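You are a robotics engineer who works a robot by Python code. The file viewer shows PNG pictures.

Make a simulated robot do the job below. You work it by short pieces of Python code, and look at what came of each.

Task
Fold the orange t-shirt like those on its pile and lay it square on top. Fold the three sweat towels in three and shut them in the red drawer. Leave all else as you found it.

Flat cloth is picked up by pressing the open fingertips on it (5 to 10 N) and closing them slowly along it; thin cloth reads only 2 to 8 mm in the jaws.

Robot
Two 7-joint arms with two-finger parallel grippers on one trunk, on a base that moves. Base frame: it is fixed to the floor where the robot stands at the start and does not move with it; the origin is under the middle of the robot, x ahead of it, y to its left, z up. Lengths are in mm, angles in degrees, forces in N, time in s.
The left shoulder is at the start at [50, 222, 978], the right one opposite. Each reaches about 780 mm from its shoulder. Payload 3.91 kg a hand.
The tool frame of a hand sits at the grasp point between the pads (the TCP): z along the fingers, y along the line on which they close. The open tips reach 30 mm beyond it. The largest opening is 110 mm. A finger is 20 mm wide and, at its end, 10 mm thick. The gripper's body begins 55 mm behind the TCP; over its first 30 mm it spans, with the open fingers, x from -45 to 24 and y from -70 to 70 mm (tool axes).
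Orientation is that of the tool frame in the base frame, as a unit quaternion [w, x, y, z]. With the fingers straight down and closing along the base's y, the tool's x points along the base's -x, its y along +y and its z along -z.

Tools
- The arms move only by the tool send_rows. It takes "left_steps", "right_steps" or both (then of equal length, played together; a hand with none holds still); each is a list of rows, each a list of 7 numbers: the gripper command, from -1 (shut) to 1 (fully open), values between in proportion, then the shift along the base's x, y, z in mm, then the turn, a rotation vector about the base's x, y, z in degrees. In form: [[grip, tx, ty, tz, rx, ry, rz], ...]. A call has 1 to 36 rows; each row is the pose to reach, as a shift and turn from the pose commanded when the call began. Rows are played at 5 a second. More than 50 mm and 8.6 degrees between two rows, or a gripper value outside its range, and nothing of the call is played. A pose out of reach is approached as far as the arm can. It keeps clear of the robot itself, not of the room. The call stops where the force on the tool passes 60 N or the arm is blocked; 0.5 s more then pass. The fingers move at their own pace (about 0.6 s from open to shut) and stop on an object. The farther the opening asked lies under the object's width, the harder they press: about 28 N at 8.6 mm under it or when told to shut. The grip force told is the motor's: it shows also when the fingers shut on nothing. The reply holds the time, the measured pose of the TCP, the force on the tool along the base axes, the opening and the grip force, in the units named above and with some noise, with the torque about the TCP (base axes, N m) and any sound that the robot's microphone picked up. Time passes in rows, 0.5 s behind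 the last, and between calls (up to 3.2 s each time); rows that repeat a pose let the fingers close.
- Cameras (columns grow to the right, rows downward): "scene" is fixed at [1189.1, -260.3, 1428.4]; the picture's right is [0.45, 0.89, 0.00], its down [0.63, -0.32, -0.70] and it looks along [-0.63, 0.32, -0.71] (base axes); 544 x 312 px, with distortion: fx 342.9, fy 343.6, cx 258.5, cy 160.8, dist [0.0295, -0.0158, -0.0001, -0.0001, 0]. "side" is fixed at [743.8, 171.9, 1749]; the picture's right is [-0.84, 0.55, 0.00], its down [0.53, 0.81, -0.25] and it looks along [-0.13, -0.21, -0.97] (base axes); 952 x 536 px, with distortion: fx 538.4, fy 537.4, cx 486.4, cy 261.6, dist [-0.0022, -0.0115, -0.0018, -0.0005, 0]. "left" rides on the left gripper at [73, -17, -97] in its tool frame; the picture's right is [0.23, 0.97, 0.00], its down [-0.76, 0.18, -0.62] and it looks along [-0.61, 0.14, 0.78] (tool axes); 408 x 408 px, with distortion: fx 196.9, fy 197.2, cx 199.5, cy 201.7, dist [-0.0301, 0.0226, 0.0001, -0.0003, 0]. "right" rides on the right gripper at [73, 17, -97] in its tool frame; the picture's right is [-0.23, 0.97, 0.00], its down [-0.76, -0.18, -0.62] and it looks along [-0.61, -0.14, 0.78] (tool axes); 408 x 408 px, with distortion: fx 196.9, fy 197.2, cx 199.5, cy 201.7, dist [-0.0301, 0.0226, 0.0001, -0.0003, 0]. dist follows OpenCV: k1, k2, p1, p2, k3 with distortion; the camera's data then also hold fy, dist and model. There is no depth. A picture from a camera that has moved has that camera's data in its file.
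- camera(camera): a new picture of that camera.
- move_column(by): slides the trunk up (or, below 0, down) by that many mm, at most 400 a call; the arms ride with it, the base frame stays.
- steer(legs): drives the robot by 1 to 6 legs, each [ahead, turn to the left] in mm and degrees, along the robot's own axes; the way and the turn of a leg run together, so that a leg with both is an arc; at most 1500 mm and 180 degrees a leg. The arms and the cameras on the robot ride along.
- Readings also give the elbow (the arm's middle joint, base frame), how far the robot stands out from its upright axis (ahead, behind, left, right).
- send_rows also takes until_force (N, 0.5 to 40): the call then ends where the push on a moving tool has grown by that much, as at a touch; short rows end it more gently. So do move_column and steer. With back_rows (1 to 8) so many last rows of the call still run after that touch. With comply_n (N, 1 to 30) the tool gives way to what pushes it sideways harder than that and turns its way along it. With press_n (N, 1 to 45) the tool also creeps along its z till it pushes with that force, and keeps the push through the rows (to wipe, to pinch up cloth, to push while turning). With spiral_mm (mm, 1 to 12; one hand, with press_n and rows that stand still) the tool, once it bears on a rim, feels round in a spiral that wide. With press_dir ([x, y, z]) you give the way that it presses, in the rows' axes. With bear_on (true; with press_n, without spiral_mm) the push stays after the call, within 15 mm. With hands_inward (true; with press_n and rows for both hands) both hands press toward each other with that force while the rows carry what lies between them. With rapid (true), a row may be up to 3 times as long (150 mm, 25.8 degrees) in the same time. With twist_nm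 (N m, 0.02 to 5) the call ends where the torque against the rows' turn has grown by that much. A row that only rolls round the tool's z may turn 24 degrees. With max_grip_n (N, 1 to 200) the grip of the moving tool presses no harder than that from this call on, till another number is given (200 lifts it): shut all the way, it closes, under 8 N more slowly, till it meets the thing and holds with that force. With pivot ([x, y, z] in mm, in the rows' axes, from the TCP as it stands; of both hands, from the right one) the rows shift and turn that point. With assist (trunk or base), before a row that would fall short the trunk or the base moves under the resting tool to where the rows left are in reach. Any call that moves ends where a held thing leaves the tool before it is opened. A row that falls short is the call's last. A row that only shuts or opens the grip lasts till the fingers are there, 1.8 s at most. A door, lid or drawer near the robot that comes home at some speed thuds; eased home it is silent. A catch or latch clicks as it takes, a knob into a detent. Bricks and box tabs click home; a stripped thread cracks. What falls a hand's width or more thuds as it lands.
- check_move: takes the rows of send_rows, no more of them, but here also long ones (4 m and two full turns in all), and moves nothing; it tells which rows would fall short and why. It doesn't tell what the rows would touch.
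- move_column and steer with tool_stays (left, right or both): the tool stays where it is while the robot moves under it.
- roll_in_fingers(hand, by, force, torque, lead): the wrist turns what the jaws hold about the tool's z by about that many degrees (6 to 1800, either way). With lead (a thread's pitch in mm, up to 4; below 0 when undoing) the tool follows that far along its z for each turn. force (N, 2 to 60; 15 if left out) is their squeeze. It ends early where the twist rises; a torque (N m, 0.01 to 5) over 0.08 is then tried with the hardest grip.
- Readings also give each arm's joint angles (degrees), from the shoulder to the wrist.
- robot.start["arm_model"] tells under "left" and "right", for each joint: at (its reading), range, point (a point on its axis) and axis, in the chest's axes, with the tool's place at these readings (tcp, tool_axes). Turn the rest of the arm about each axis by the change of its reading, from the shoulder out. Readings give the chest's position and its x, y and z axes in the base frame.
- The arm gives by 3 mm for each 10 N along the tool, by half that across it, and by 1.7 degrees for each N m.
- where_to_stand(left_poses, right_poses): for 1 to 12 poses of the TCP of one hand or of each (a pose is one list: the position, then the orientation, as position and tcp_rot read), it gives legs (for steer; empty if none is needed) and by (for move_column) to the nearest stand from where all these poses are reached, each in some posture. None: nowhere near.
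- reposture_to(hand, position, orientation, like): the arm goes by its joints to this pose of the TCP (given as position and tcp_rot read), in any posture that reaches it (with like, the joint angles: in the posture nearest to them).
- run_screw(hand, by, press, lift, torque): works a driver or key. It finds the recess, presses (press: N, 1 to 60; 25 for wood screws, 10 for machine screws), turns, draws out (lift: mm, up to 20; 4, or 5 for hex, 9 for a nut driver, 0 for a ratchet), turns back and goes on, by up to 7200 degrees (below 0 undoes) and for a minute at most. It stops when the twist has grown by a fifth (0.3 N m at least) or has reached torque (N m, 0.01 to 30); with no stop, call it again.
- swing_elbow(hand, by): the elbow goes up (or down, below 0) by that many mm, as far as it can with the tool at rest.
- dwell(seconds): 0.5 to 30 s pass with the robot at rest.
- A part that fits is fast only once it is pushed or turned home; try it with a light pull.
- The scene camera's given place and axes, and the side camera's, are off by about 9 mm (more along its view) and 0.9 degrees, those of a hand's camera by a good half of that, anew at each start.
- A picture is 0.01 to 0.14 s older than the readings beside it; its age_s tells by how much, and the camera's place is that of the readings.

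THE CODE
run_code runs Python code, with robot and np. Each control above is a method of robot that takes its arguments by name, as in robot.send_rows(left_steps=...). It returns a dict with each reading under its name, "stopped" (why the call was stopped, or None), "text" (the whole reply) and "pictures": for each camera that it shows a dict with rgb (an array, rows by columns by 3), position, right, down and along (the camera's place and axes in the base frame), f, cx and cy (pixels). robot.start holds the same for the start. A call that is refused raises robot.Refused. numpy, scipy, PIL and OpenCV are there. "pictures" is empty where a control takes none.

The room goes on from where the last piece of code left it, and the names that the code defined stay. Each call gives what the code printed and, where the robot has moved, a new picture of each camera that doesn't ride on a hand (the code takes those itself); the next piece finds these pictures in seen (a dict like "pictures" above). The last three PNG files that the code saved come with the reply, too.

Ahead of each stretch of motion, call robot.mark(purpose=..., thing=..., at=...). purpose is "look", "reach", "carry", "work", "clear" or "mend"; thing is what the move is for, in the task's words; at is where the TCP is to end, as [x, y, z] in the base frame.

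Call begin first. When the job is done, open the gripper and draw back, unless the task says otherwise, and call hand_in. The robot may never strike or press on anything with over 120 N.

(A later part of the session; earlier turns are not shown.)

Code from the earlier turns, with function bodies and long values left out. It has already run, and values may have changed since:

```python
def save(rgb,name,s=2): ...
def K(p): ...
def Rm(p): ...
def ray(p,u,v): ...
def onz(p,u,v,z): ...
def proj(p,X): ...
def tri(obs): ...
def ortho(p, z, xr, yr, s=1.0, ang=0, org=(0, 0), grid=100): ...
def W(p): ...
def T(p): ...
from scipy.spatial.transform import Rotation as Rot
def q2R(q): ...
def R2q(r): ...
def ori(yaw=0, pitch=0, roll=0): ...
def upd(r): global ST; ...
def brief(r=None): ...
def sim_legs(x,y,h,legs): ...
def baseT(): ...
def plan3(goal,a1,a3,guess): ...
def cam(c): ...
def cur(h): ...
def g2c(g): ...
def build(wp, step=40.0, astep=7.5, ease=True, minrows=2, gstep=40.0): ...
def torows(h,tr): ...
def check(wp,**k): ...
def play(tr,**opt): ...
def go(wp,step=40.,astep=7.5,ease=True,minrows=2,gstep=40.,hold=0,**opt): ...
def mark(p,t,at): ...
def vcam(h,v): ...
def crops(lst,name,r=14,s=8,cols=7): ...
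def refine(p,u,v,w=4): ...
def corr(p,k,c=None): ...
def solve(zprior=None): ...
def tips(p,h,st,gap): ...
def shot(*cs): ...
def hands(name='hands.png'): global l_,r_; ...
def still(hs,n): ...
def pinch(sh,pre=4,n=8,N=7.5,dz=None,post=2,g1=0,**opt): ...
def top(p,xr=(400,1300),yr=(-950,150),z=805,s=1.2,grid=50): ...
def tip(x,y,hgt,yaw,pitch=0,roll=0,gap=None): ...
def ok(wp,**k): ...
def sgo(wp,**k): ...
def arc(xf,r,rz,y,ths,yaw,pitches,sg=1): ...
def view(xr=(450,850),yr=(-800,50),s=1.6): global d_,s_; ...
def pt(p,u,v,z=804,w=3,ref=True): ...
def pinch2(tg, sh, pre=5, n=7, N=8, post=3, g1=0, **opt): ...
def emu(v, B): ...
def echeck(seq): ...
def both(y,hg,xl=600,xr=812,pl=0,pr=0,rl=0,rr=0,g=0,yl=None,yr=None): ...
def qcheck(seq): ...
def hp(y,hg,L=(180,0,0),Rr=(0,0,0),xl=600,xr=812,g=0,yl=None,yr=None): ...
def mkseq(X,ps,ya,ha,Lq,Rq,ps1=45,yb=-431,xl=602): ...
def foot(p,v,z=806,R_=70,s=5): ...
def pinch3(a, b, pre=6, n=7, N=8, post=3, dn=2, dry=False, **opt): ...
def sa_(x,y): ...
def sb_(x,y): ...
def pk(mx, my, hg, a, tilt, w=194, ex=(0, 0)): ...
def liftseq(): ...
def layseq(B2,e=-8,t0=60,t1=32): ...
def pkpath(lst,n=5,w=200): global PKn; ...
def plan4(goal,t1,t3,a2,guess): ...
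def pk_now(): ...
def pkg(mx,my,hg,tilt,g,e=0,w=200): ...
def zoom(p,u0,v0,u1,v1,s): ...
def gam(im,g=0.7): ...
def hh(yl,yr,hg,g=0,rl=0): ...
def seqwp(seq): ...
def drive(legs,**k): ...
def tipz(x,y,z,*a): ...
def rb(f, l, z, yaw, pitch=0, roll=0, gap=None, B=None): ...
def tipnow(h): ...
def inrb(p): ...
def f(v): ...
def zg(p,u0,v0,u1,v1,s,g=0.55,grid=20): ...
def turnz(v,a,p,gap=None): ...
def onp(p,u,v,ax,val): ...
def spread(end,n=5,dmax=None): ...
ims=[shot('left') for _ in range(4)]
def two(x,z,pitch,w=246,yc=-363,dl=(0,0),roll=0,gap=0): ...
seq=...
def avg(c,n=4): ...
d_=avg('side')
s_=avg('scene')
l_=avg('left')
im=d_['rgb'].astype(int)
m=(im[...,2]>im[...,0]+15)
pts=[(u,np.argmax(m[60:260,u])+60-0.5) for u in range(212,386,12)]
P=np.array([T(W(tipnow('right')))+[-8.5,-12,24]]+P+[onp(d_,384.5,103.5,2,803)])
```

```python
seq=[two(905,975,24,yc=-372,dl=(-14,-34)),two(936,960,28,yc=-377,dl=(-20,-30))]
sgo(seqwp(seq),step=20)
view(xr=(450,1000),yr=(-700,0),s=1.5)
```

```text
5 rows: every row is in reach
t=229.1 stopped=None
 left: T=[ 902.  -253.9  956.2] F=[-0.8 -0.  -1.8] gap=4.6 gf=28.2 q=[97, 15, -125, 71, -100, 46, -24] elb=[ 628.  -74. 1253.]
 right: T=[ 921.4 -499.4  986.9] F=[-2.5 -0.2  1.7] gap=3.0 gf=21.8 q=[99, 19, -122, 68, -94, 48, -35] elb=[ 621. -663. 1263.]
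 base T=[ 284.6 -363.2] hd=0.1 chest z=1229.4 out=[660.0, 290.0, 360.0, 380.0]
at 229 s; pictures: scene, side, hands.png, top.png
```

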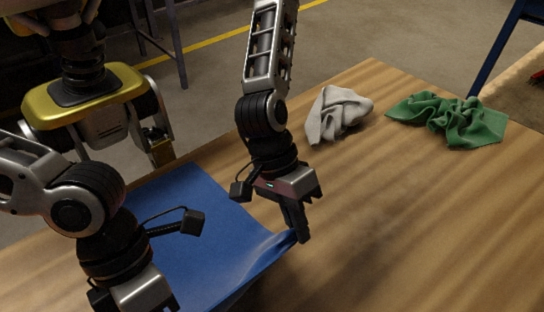

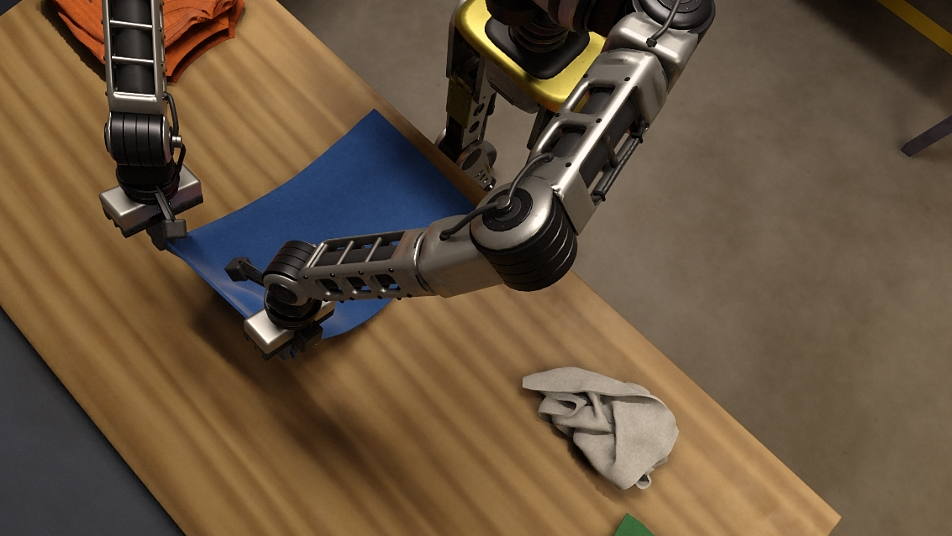

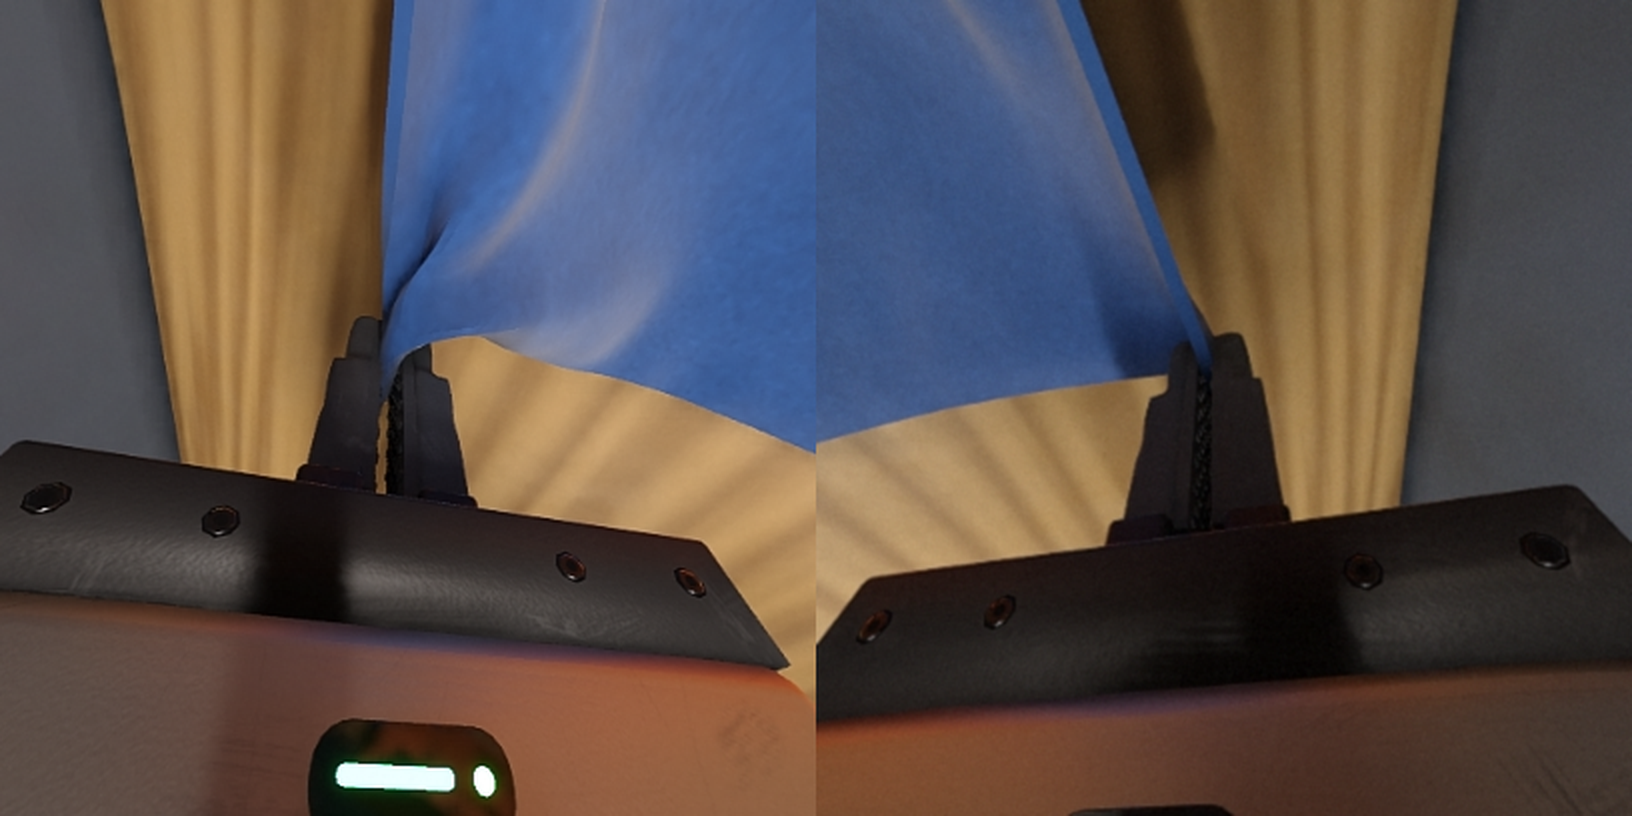

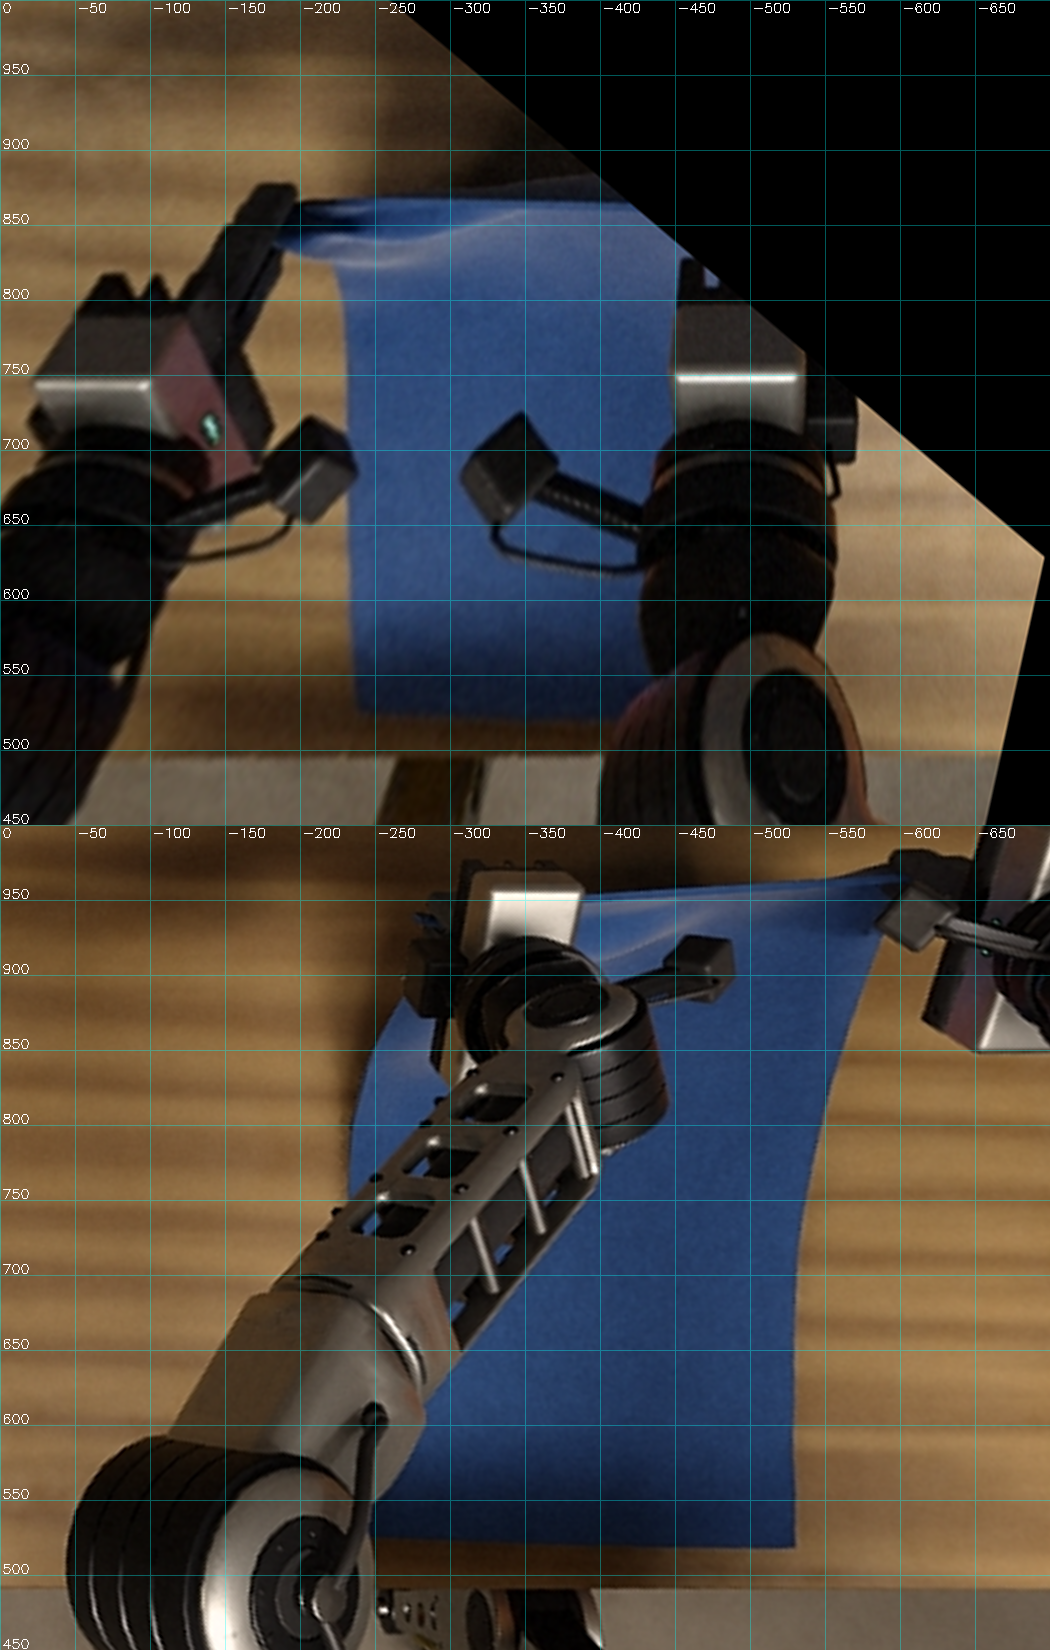

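```python
def twoh(xr,hr,xl,hl,pitch,w=246,yc=-391,gap=0):
    return {'left':tip(xl,yc+w/2,hl,90,pitch,0,gap),'right':tip(xr,yc-w/2,hr,-90,pitch,0,gap)}
seq=[twoh(882,135,872,100,26,yc=-384),twoh(810,102,822,72,28,yc=-389),twoh(750,58,785,42,32),twoh(724,24,769,20,35),twoh(717,10,765,10,35)]
mark('work','blue sweat towel',seq[-1]['right'])
sgo(seqwp(seq),step=24)
view(xr=(450,1000),yr=(-700,0),s=1.5)
```

```text
13 rows: every row is in reach
t=232.3 stopped=None
 left: T=[ 748.4 -269.3  838.7] F=[ 1.5 -2.   0.9] gap=4.6 gf=28.4 q=[81, 21, -127, 100, -151, 59, 23] elb=[ 615.  -43. 1173.]
 right: T=[ 700.2 -514.3  837. ] F=[0.2 2.1 2.6] gap=3.2 gf=22.7 q=[79, 36, -129, 114, -163, 63, 24] elb=[ 579. -743. 1167.]
 base T=[ 284.7 -363.2] hd=0.1 chest z=1229.1 out=[490.0, 290.0, 380.0, 460.0]
at 232 s; pictures: scene, side, hands.png, top.png
```

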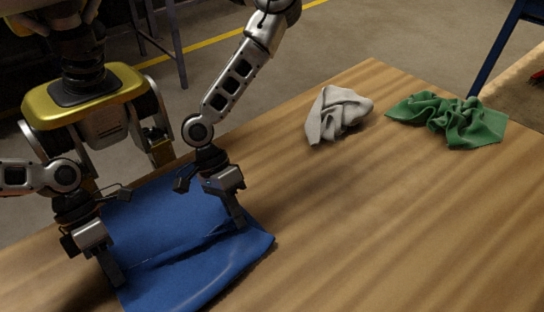

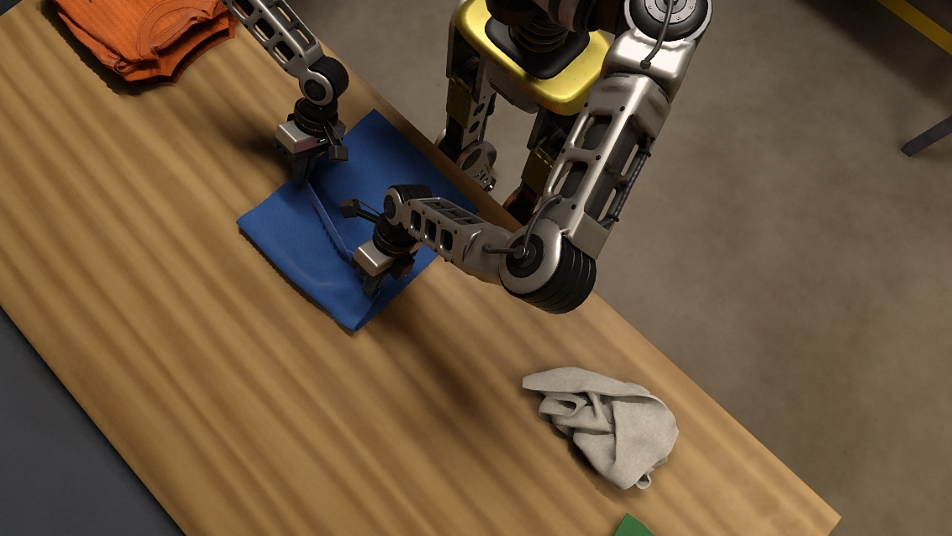

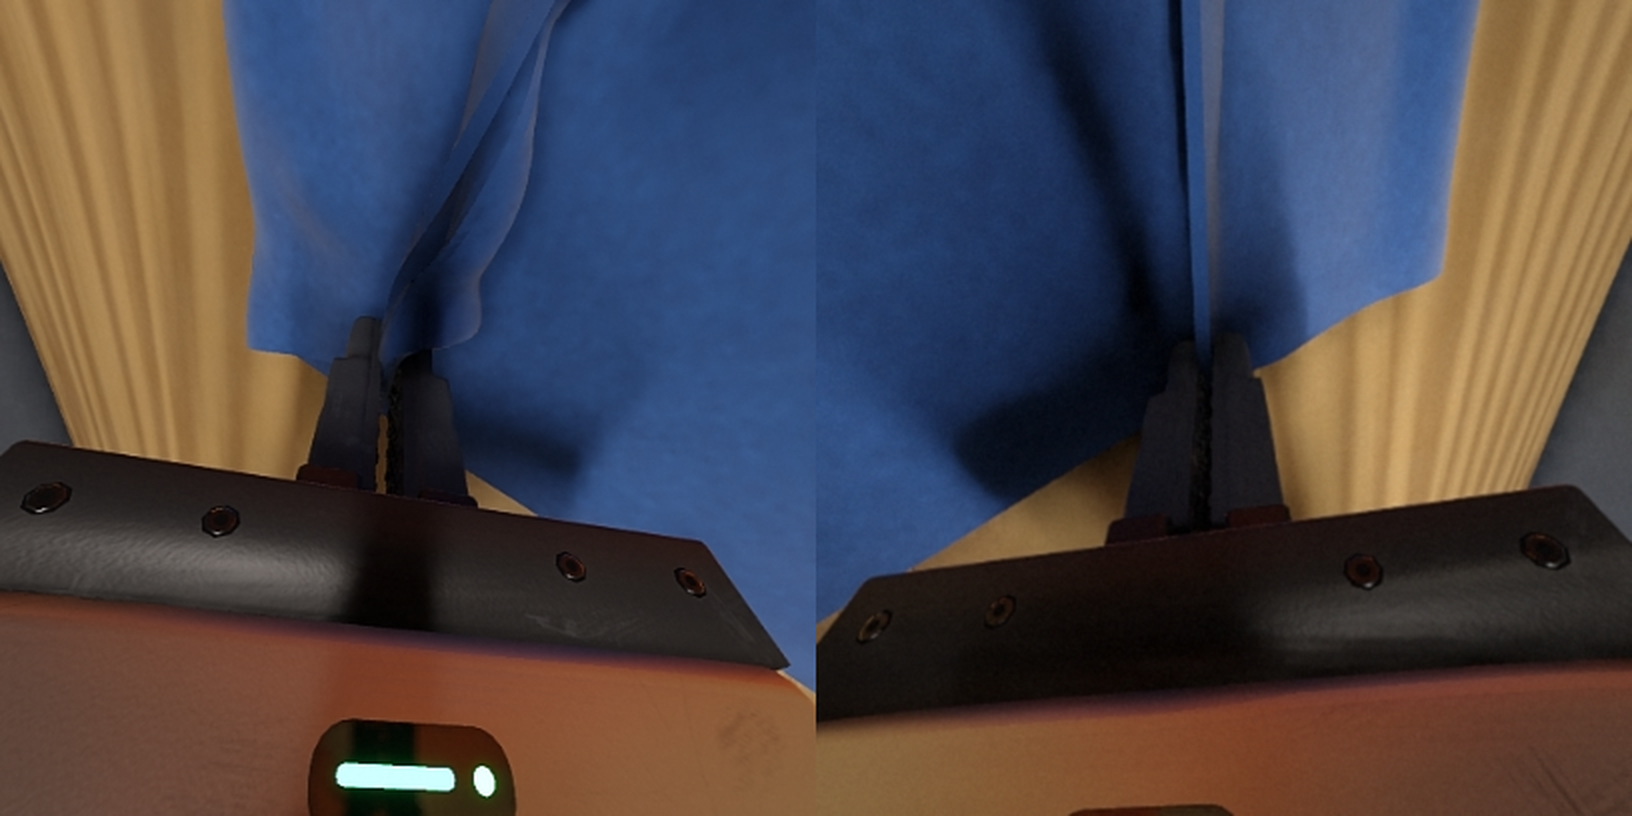

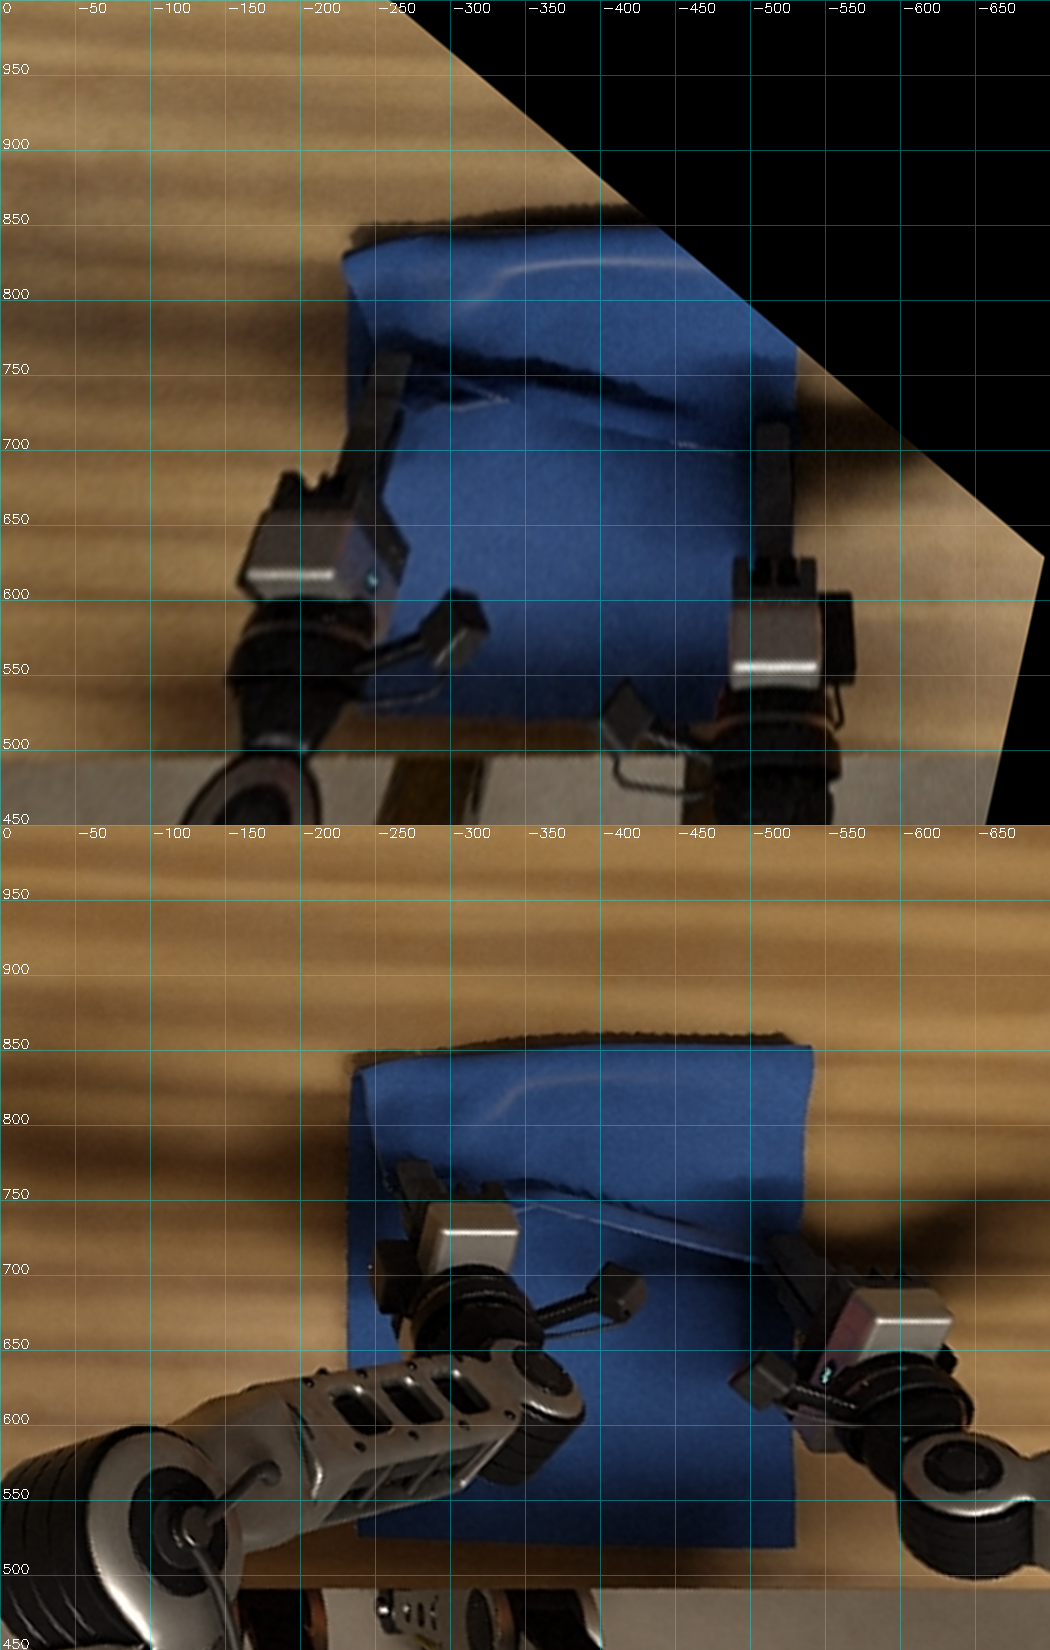

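```python
L=[tip(768,-268,15,90,22,0,14),tip(762,-266,14,90,8,0,26),tip(725,-260,13,90,0,0,26),tip(690,-255,16,90,-2,0,26),tip(620,-253,50,90,0,0,38),tip(545,-252,70,90,2,0,42)]
R=[tip(717,-514,14,-90,35,0,12),tip(715,-514,17,-90,33,0,22),tip(690,-514,24,-90,27,0,24),tip(660,-514,38,-90,20,0,28),tip(605,-514,58,-90,10,0,38),tip(540,-514,70,-90,2,0,42)]
mark('clear','blue sweat towel',L[-1])
sgo({'left':L,'right':R},step=22,gstep=10)
view(xr=(450,1000),yr=(-700,0),s=1.5)
```

```text
16 rows: every row is in reach
t=236.1 stopped=None
 left: T=[ 543.4 -250.8  900.5] F=[ 2.5  2.1 -1.1] gap=42.7 gf=0.1 q=[90, 30, -124, 133, -117, 66, 19] elb=[ 601.    1. 1216.]
 right: T=[ 538.4 -514.6  902.2] F=[0.4 0.9 1.5] gap=42.7 gf=0.1 q=[89, 44, -126, 138, -121, 68, 11] elb=[ 561. -776. 1212.]
 base T=[ 284.6 -363.2] hd=0.1 chest z=1228.1 out=[380.0, 290.0, 430.0, 490.0]
at 236 s; pictures: scene, side, hands.png, top.png
```

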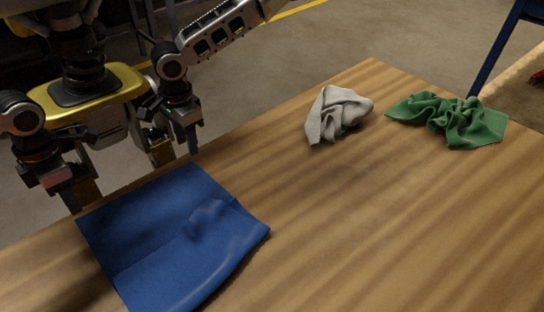

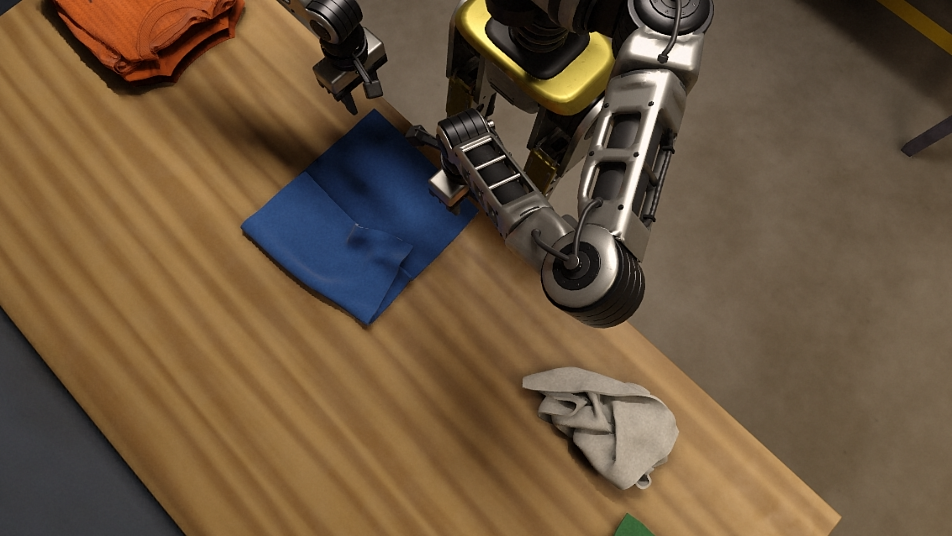

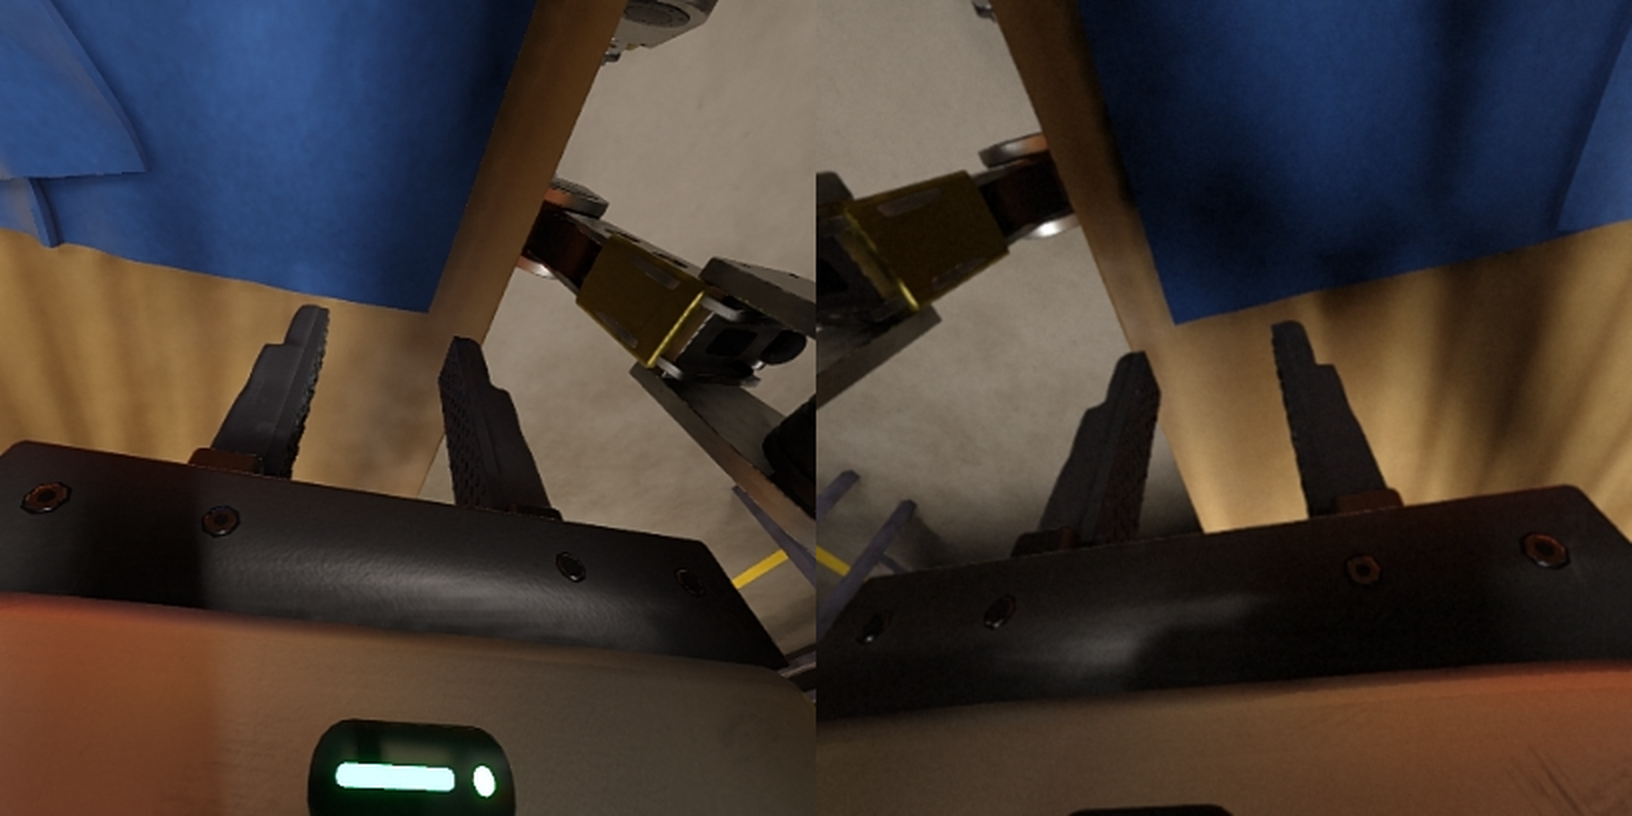

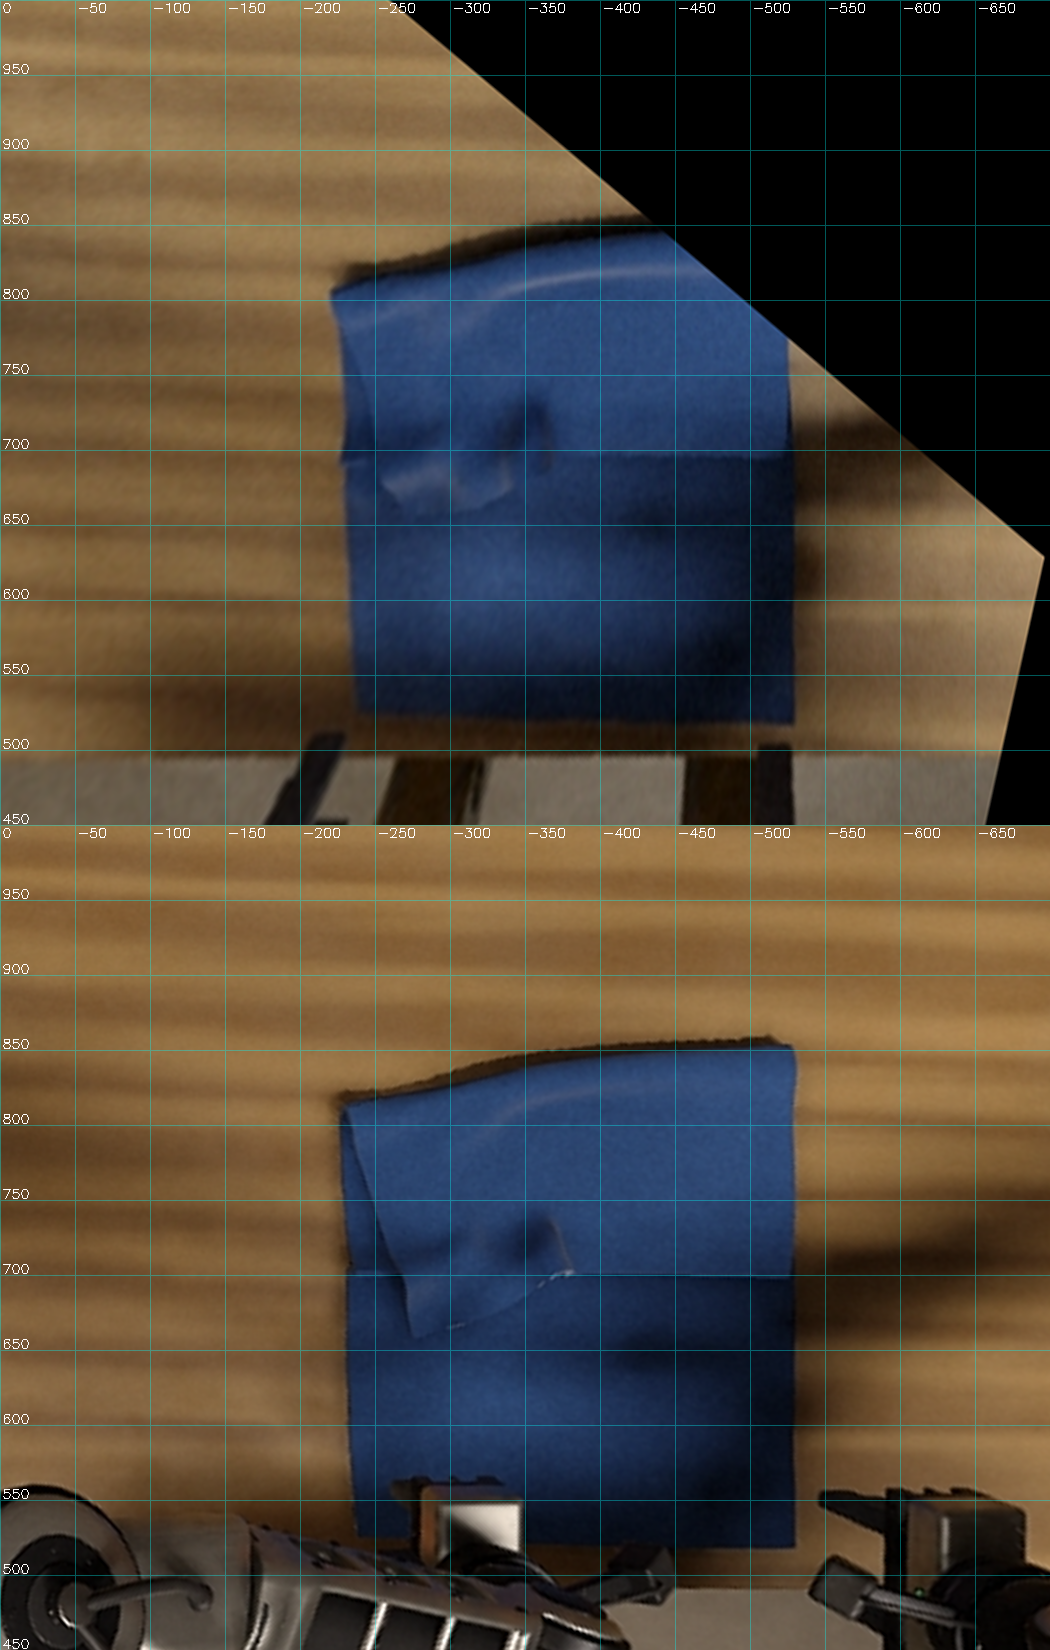

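```python
d_=avg('side');s_=avg('scene')
save(np.vstack([gam(top(d_,xr=(630,900),yr=(-570,-190),z=809,s=3,grid=20),0.6),gam(top(s_,xr=(630,900),yr=(-570,-190),z=809,s=3,grid=20),0.6)]),'a.png',1)
def qp(h,ex,ey,n,g0=46,inn=28,t0=5,t1=12,hg=0,yaw=None,g1=0):
    """Q pinch at edge point (ex,ey); n = outward normal angle (deg, table frame). returns above, touch, shut poses"""
    nv=np.array([np.cos(np.radians(n)),np.sin(np.radians(n))])
    if yaw is None:
        y0=90 if h=='left' else -90
        yaw=y0+((n+90)%180-90)
    def ps(c,hh,t,g):
        # fingers lean inward by t so that the outer finger is lower
        r=Rot.from_rotvec(np.radians(t)*np.array([-nv[1],nv[0],0]))*Rot.from_euler('z',yaw,degrees=True)
        ro,pi,ya=r.as_euler('XYZ',degrees=True);ya+=360*np.round((yaw-ya)/360)
        return tip(c[0],c[1],hh,ya,-pi,ro,g)
    e=np.array([ex,ey],float);i=e-nv*inn
    c0=i+nv*g0/2;c1=i+nv*3
    h0=hg+(g0/2+10)*np.sin(np.radians(t0));h1=hg+13*np.sin(np.radians(t1))
    return ps(c0,h0+22,t0,g0),ps(c0,h0+3,t0,g0),ps(c1,h1+3,t1,g1)
a=qp('left',817,-256,12);b=qp('right',852,-506,0)
print(np.round(a,1));print(np.round(b,1))
echeck([(None,{'left':a[i],'right':b[i]}) for i in range(3)])
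```

```text
[[ 814.7 -256.5  856.8  102.    -4.9   -1.    46. ]
 [ 814.7 -256.5  837.8  102.    -4.9   -1.    46. ]
 [ 798.6 -259.9  837.   102.3  -11.7   -2.5    0. ]]
[[ 849.6 -506.   856.8  -90.    -5.    -0.    46. ]
 [ 849.6 -506.   837.8  -90.    -5.    -0.    46. ]
 [ 833.2 -506.   837.   -90.   -12.    -0.     0. ]]
every row is in reach
at 236 s; pictures: scene, side, a.png
```

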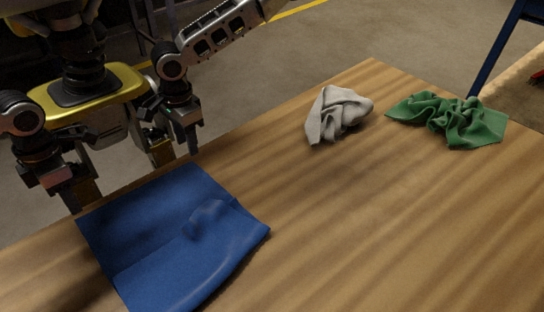

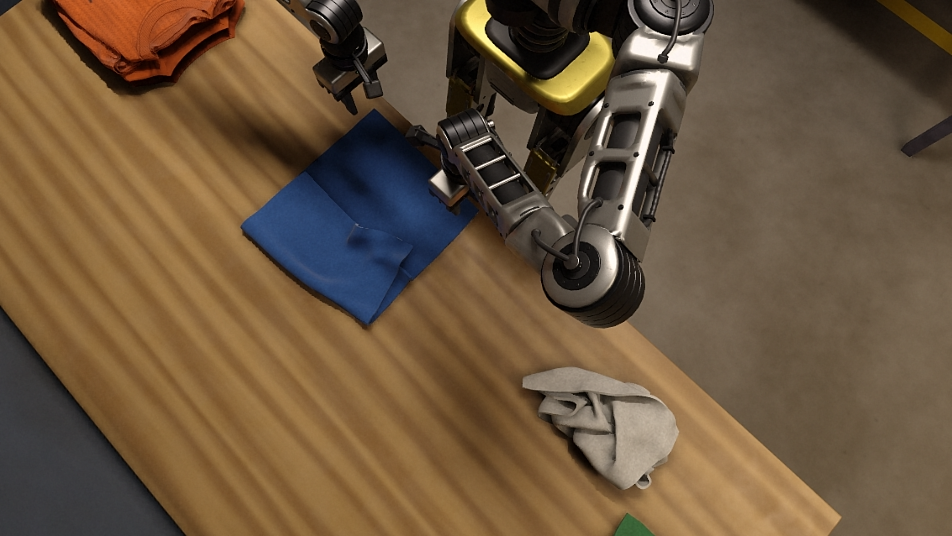

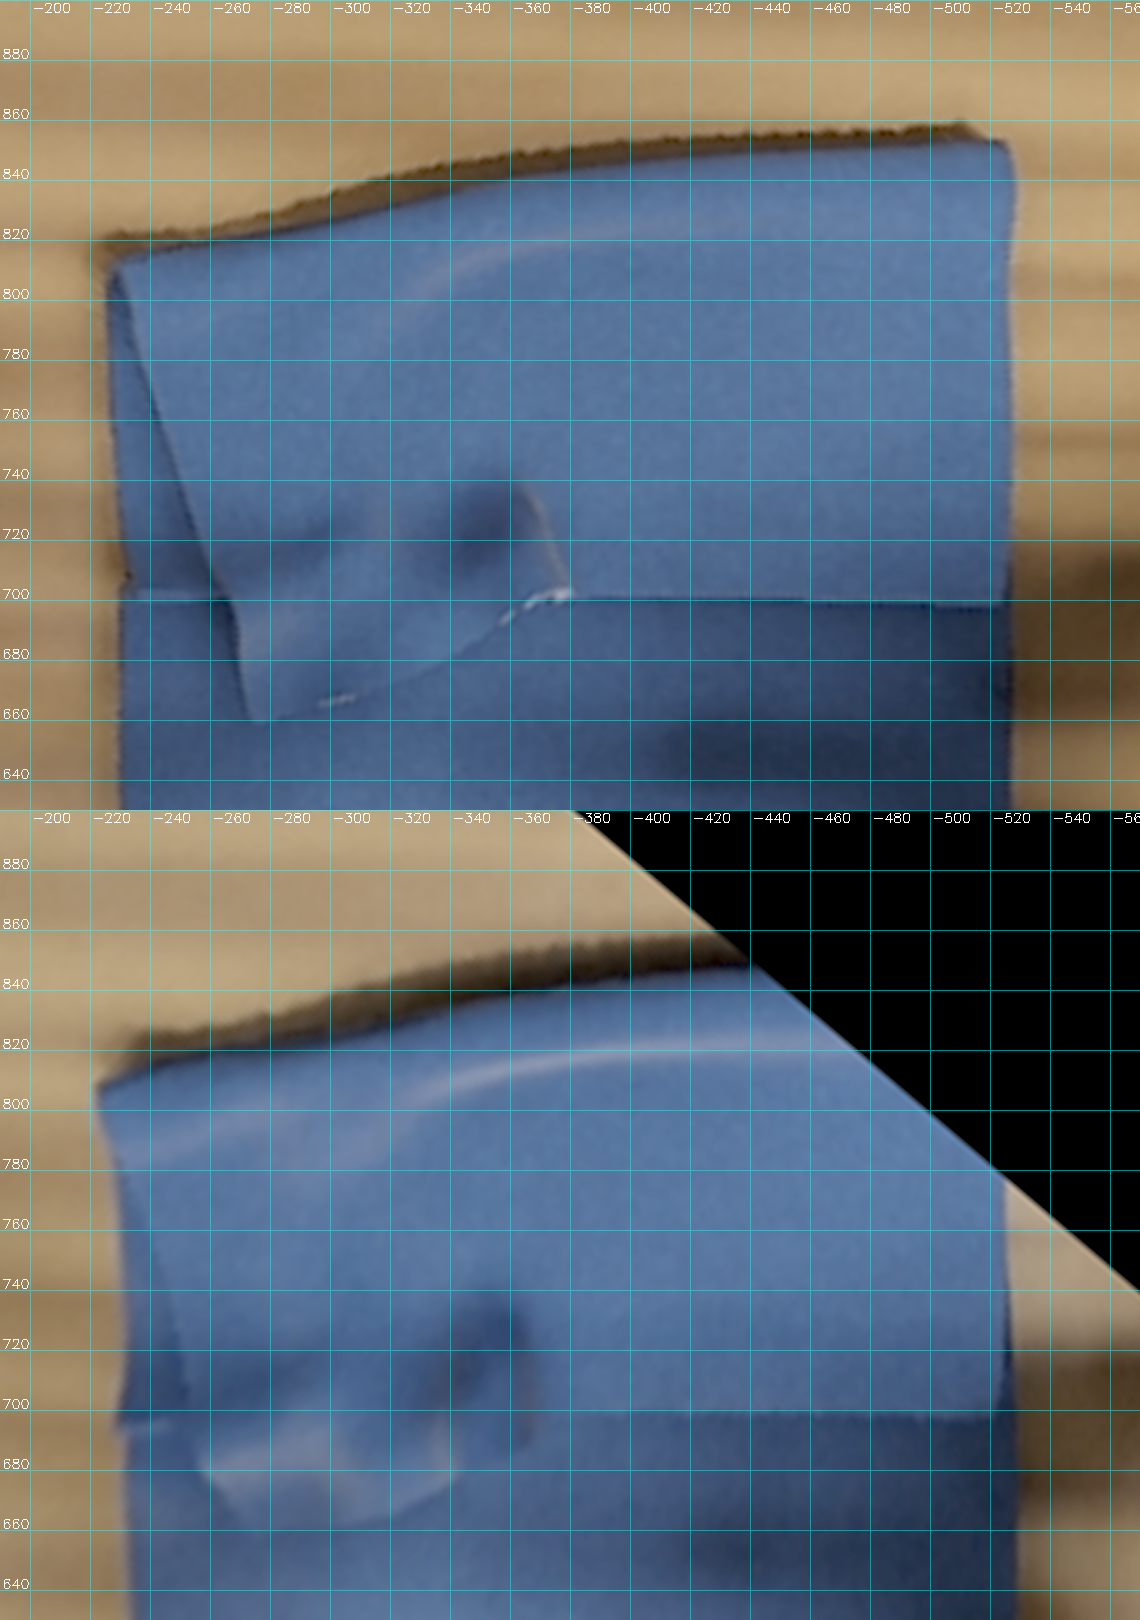

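```python
a=qp('left',819,-257,9);b=qp('right',853,-503,1)
mark('reach','blue sweat towel',a[1])
sgo({'left':[tip(720,-255,62,95,0,0,46),a[0]],'right':[tip(740,-506,62,-90,0,0,46),b[0]]},step=42)
pinch3({'left':a[1],'right':b[1]},{'left':a[2],'right':b[2]},pre=5,n=7,N=8,post=3,dn=2)
hands()
```

```text
9 rows: every row is in reach
t=238.4 stopped=None
 left: T=[ 816.4 -258.4  856.9] F=[-0.4  0.6 -0.3] gap=45.6 gf=0.0 q=[79, 12, -112, 53, -80, 68, -40] elb=[ 626.  -96. 1167.]
 right: T=[ 850.1 -502.5  856.3] F=[-0.7  0.9  0. ] gap=45.6 gf=0.0 q=[77, 9, -109, 37, -78, 72, -63] elb=[ 624. -609. 1155.]
 base T=[ 284.6 -363.2] hd=0.1 chest z=1229.1 out=[630.0, 290.0, 340.0, 320.0]
t=241.5 stopped=None
 left: T=[ 802.5 -260.2  834.6] F=[ 3.8 -1.7  7.7] gap=5.8 gf=21.8 q=[75, 8, -110, 44, -76, 72, -47] elb=[ 621. -112. 1144.]
 right: T=[ 836.7 -502.8  834. ] F=[3.5 1.  7.6] gap=8.6 gf=7.4 q=[72, 1, -107, 19, -76, 78, -74] elb=[ 617. -567. 1129.]
 base T=[ 284.6 -363.2] hd=0.1 chest z=1229.1 out=[640.0, 290.0, 320.0, 290.0]
at 242 s; pictures: scene, side, hands.png
```

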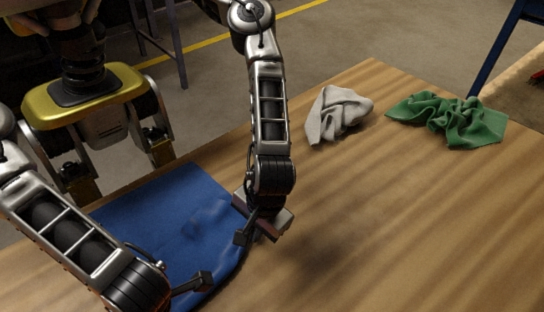

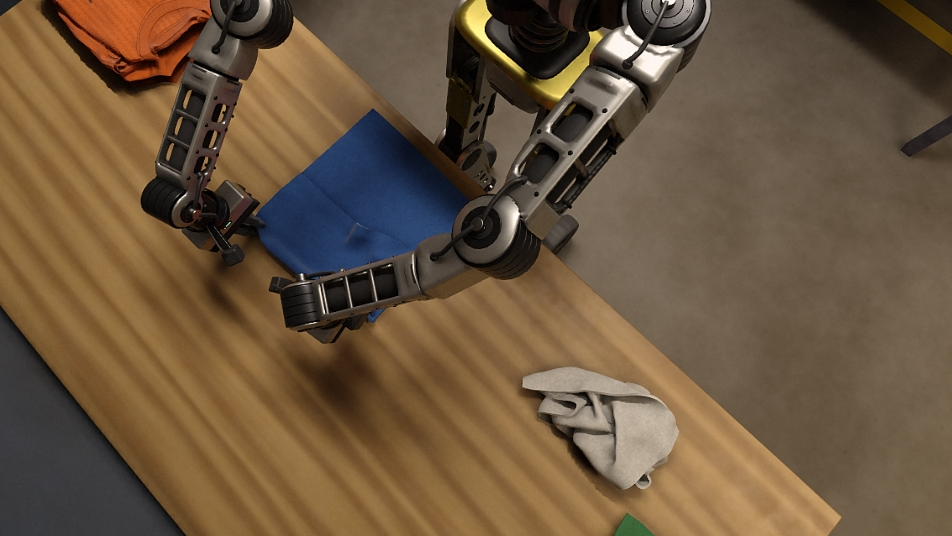

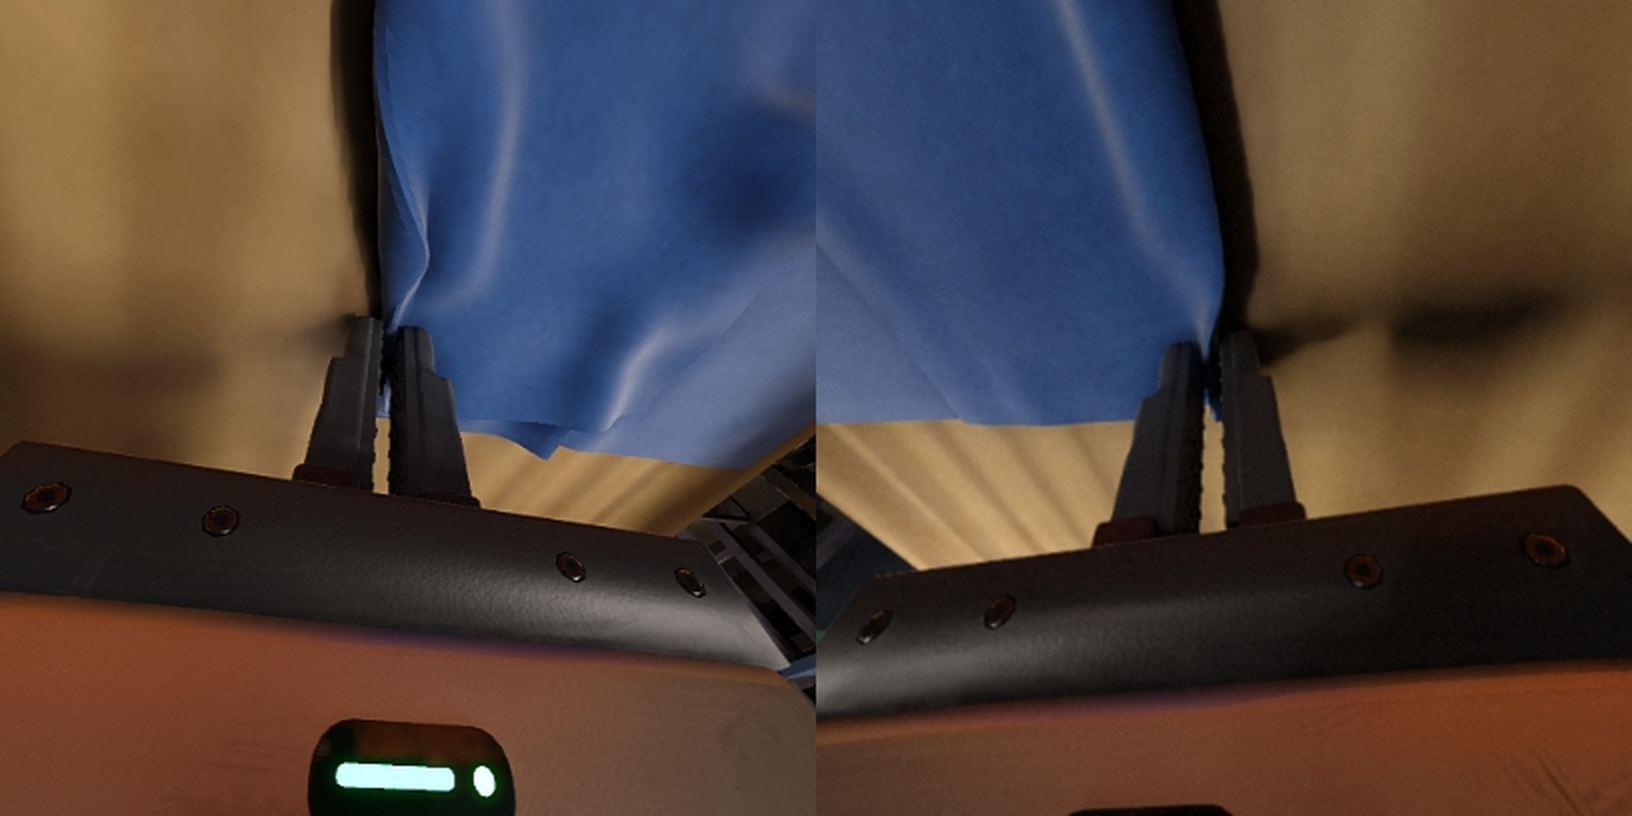

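```python
L=[tip(794,-260,14,98,-9,-2,0),tip(765,-260,75,94,-2,0,0),tip(715,-260,140,90,6,0,0),tip(682,-261,168,90,10,0,0)]
R=[tip(828,-503,14,-90,-9,0,0),tip(785,-504,75,-90,-2,0,0),tip(720,-506,140,-90,6,0,0),tip(680,-507,168,-90,10,0,0)]
mark('work','blue sweat towel',R[-1])
sgo({'left':L,'right':R},step=24)
view(xr=(450,1000),yr=(-700,0),s=1.5)
```

```text
11 rows: every row is in reach
t=244.2 stopped=None
 left: T=[ 674.8 -259.4  995.1] F=[-0.  -0.1 -3. ] gap=5.1 gf=19.2 q=[103, 32, -114, 119, -98, 69, -3] elb=[ 594.    7. 1280.]
 right: T=[ 673.1 -507.8  995. ] F=[ 0.6  2.4 -0.5] gap=4.2 gf=27.9 q=[102, 43, -114, 122, -101, 71, -9] elb=[ 562. -771. 1270.]
 base T=[ 284.6 -363.2] hd=0.1 chest z=1228.5 out=[430.0, 290.0, 430.0, 480.0]
at 245 s; pictures: scene, side, hands.png, top.png
```

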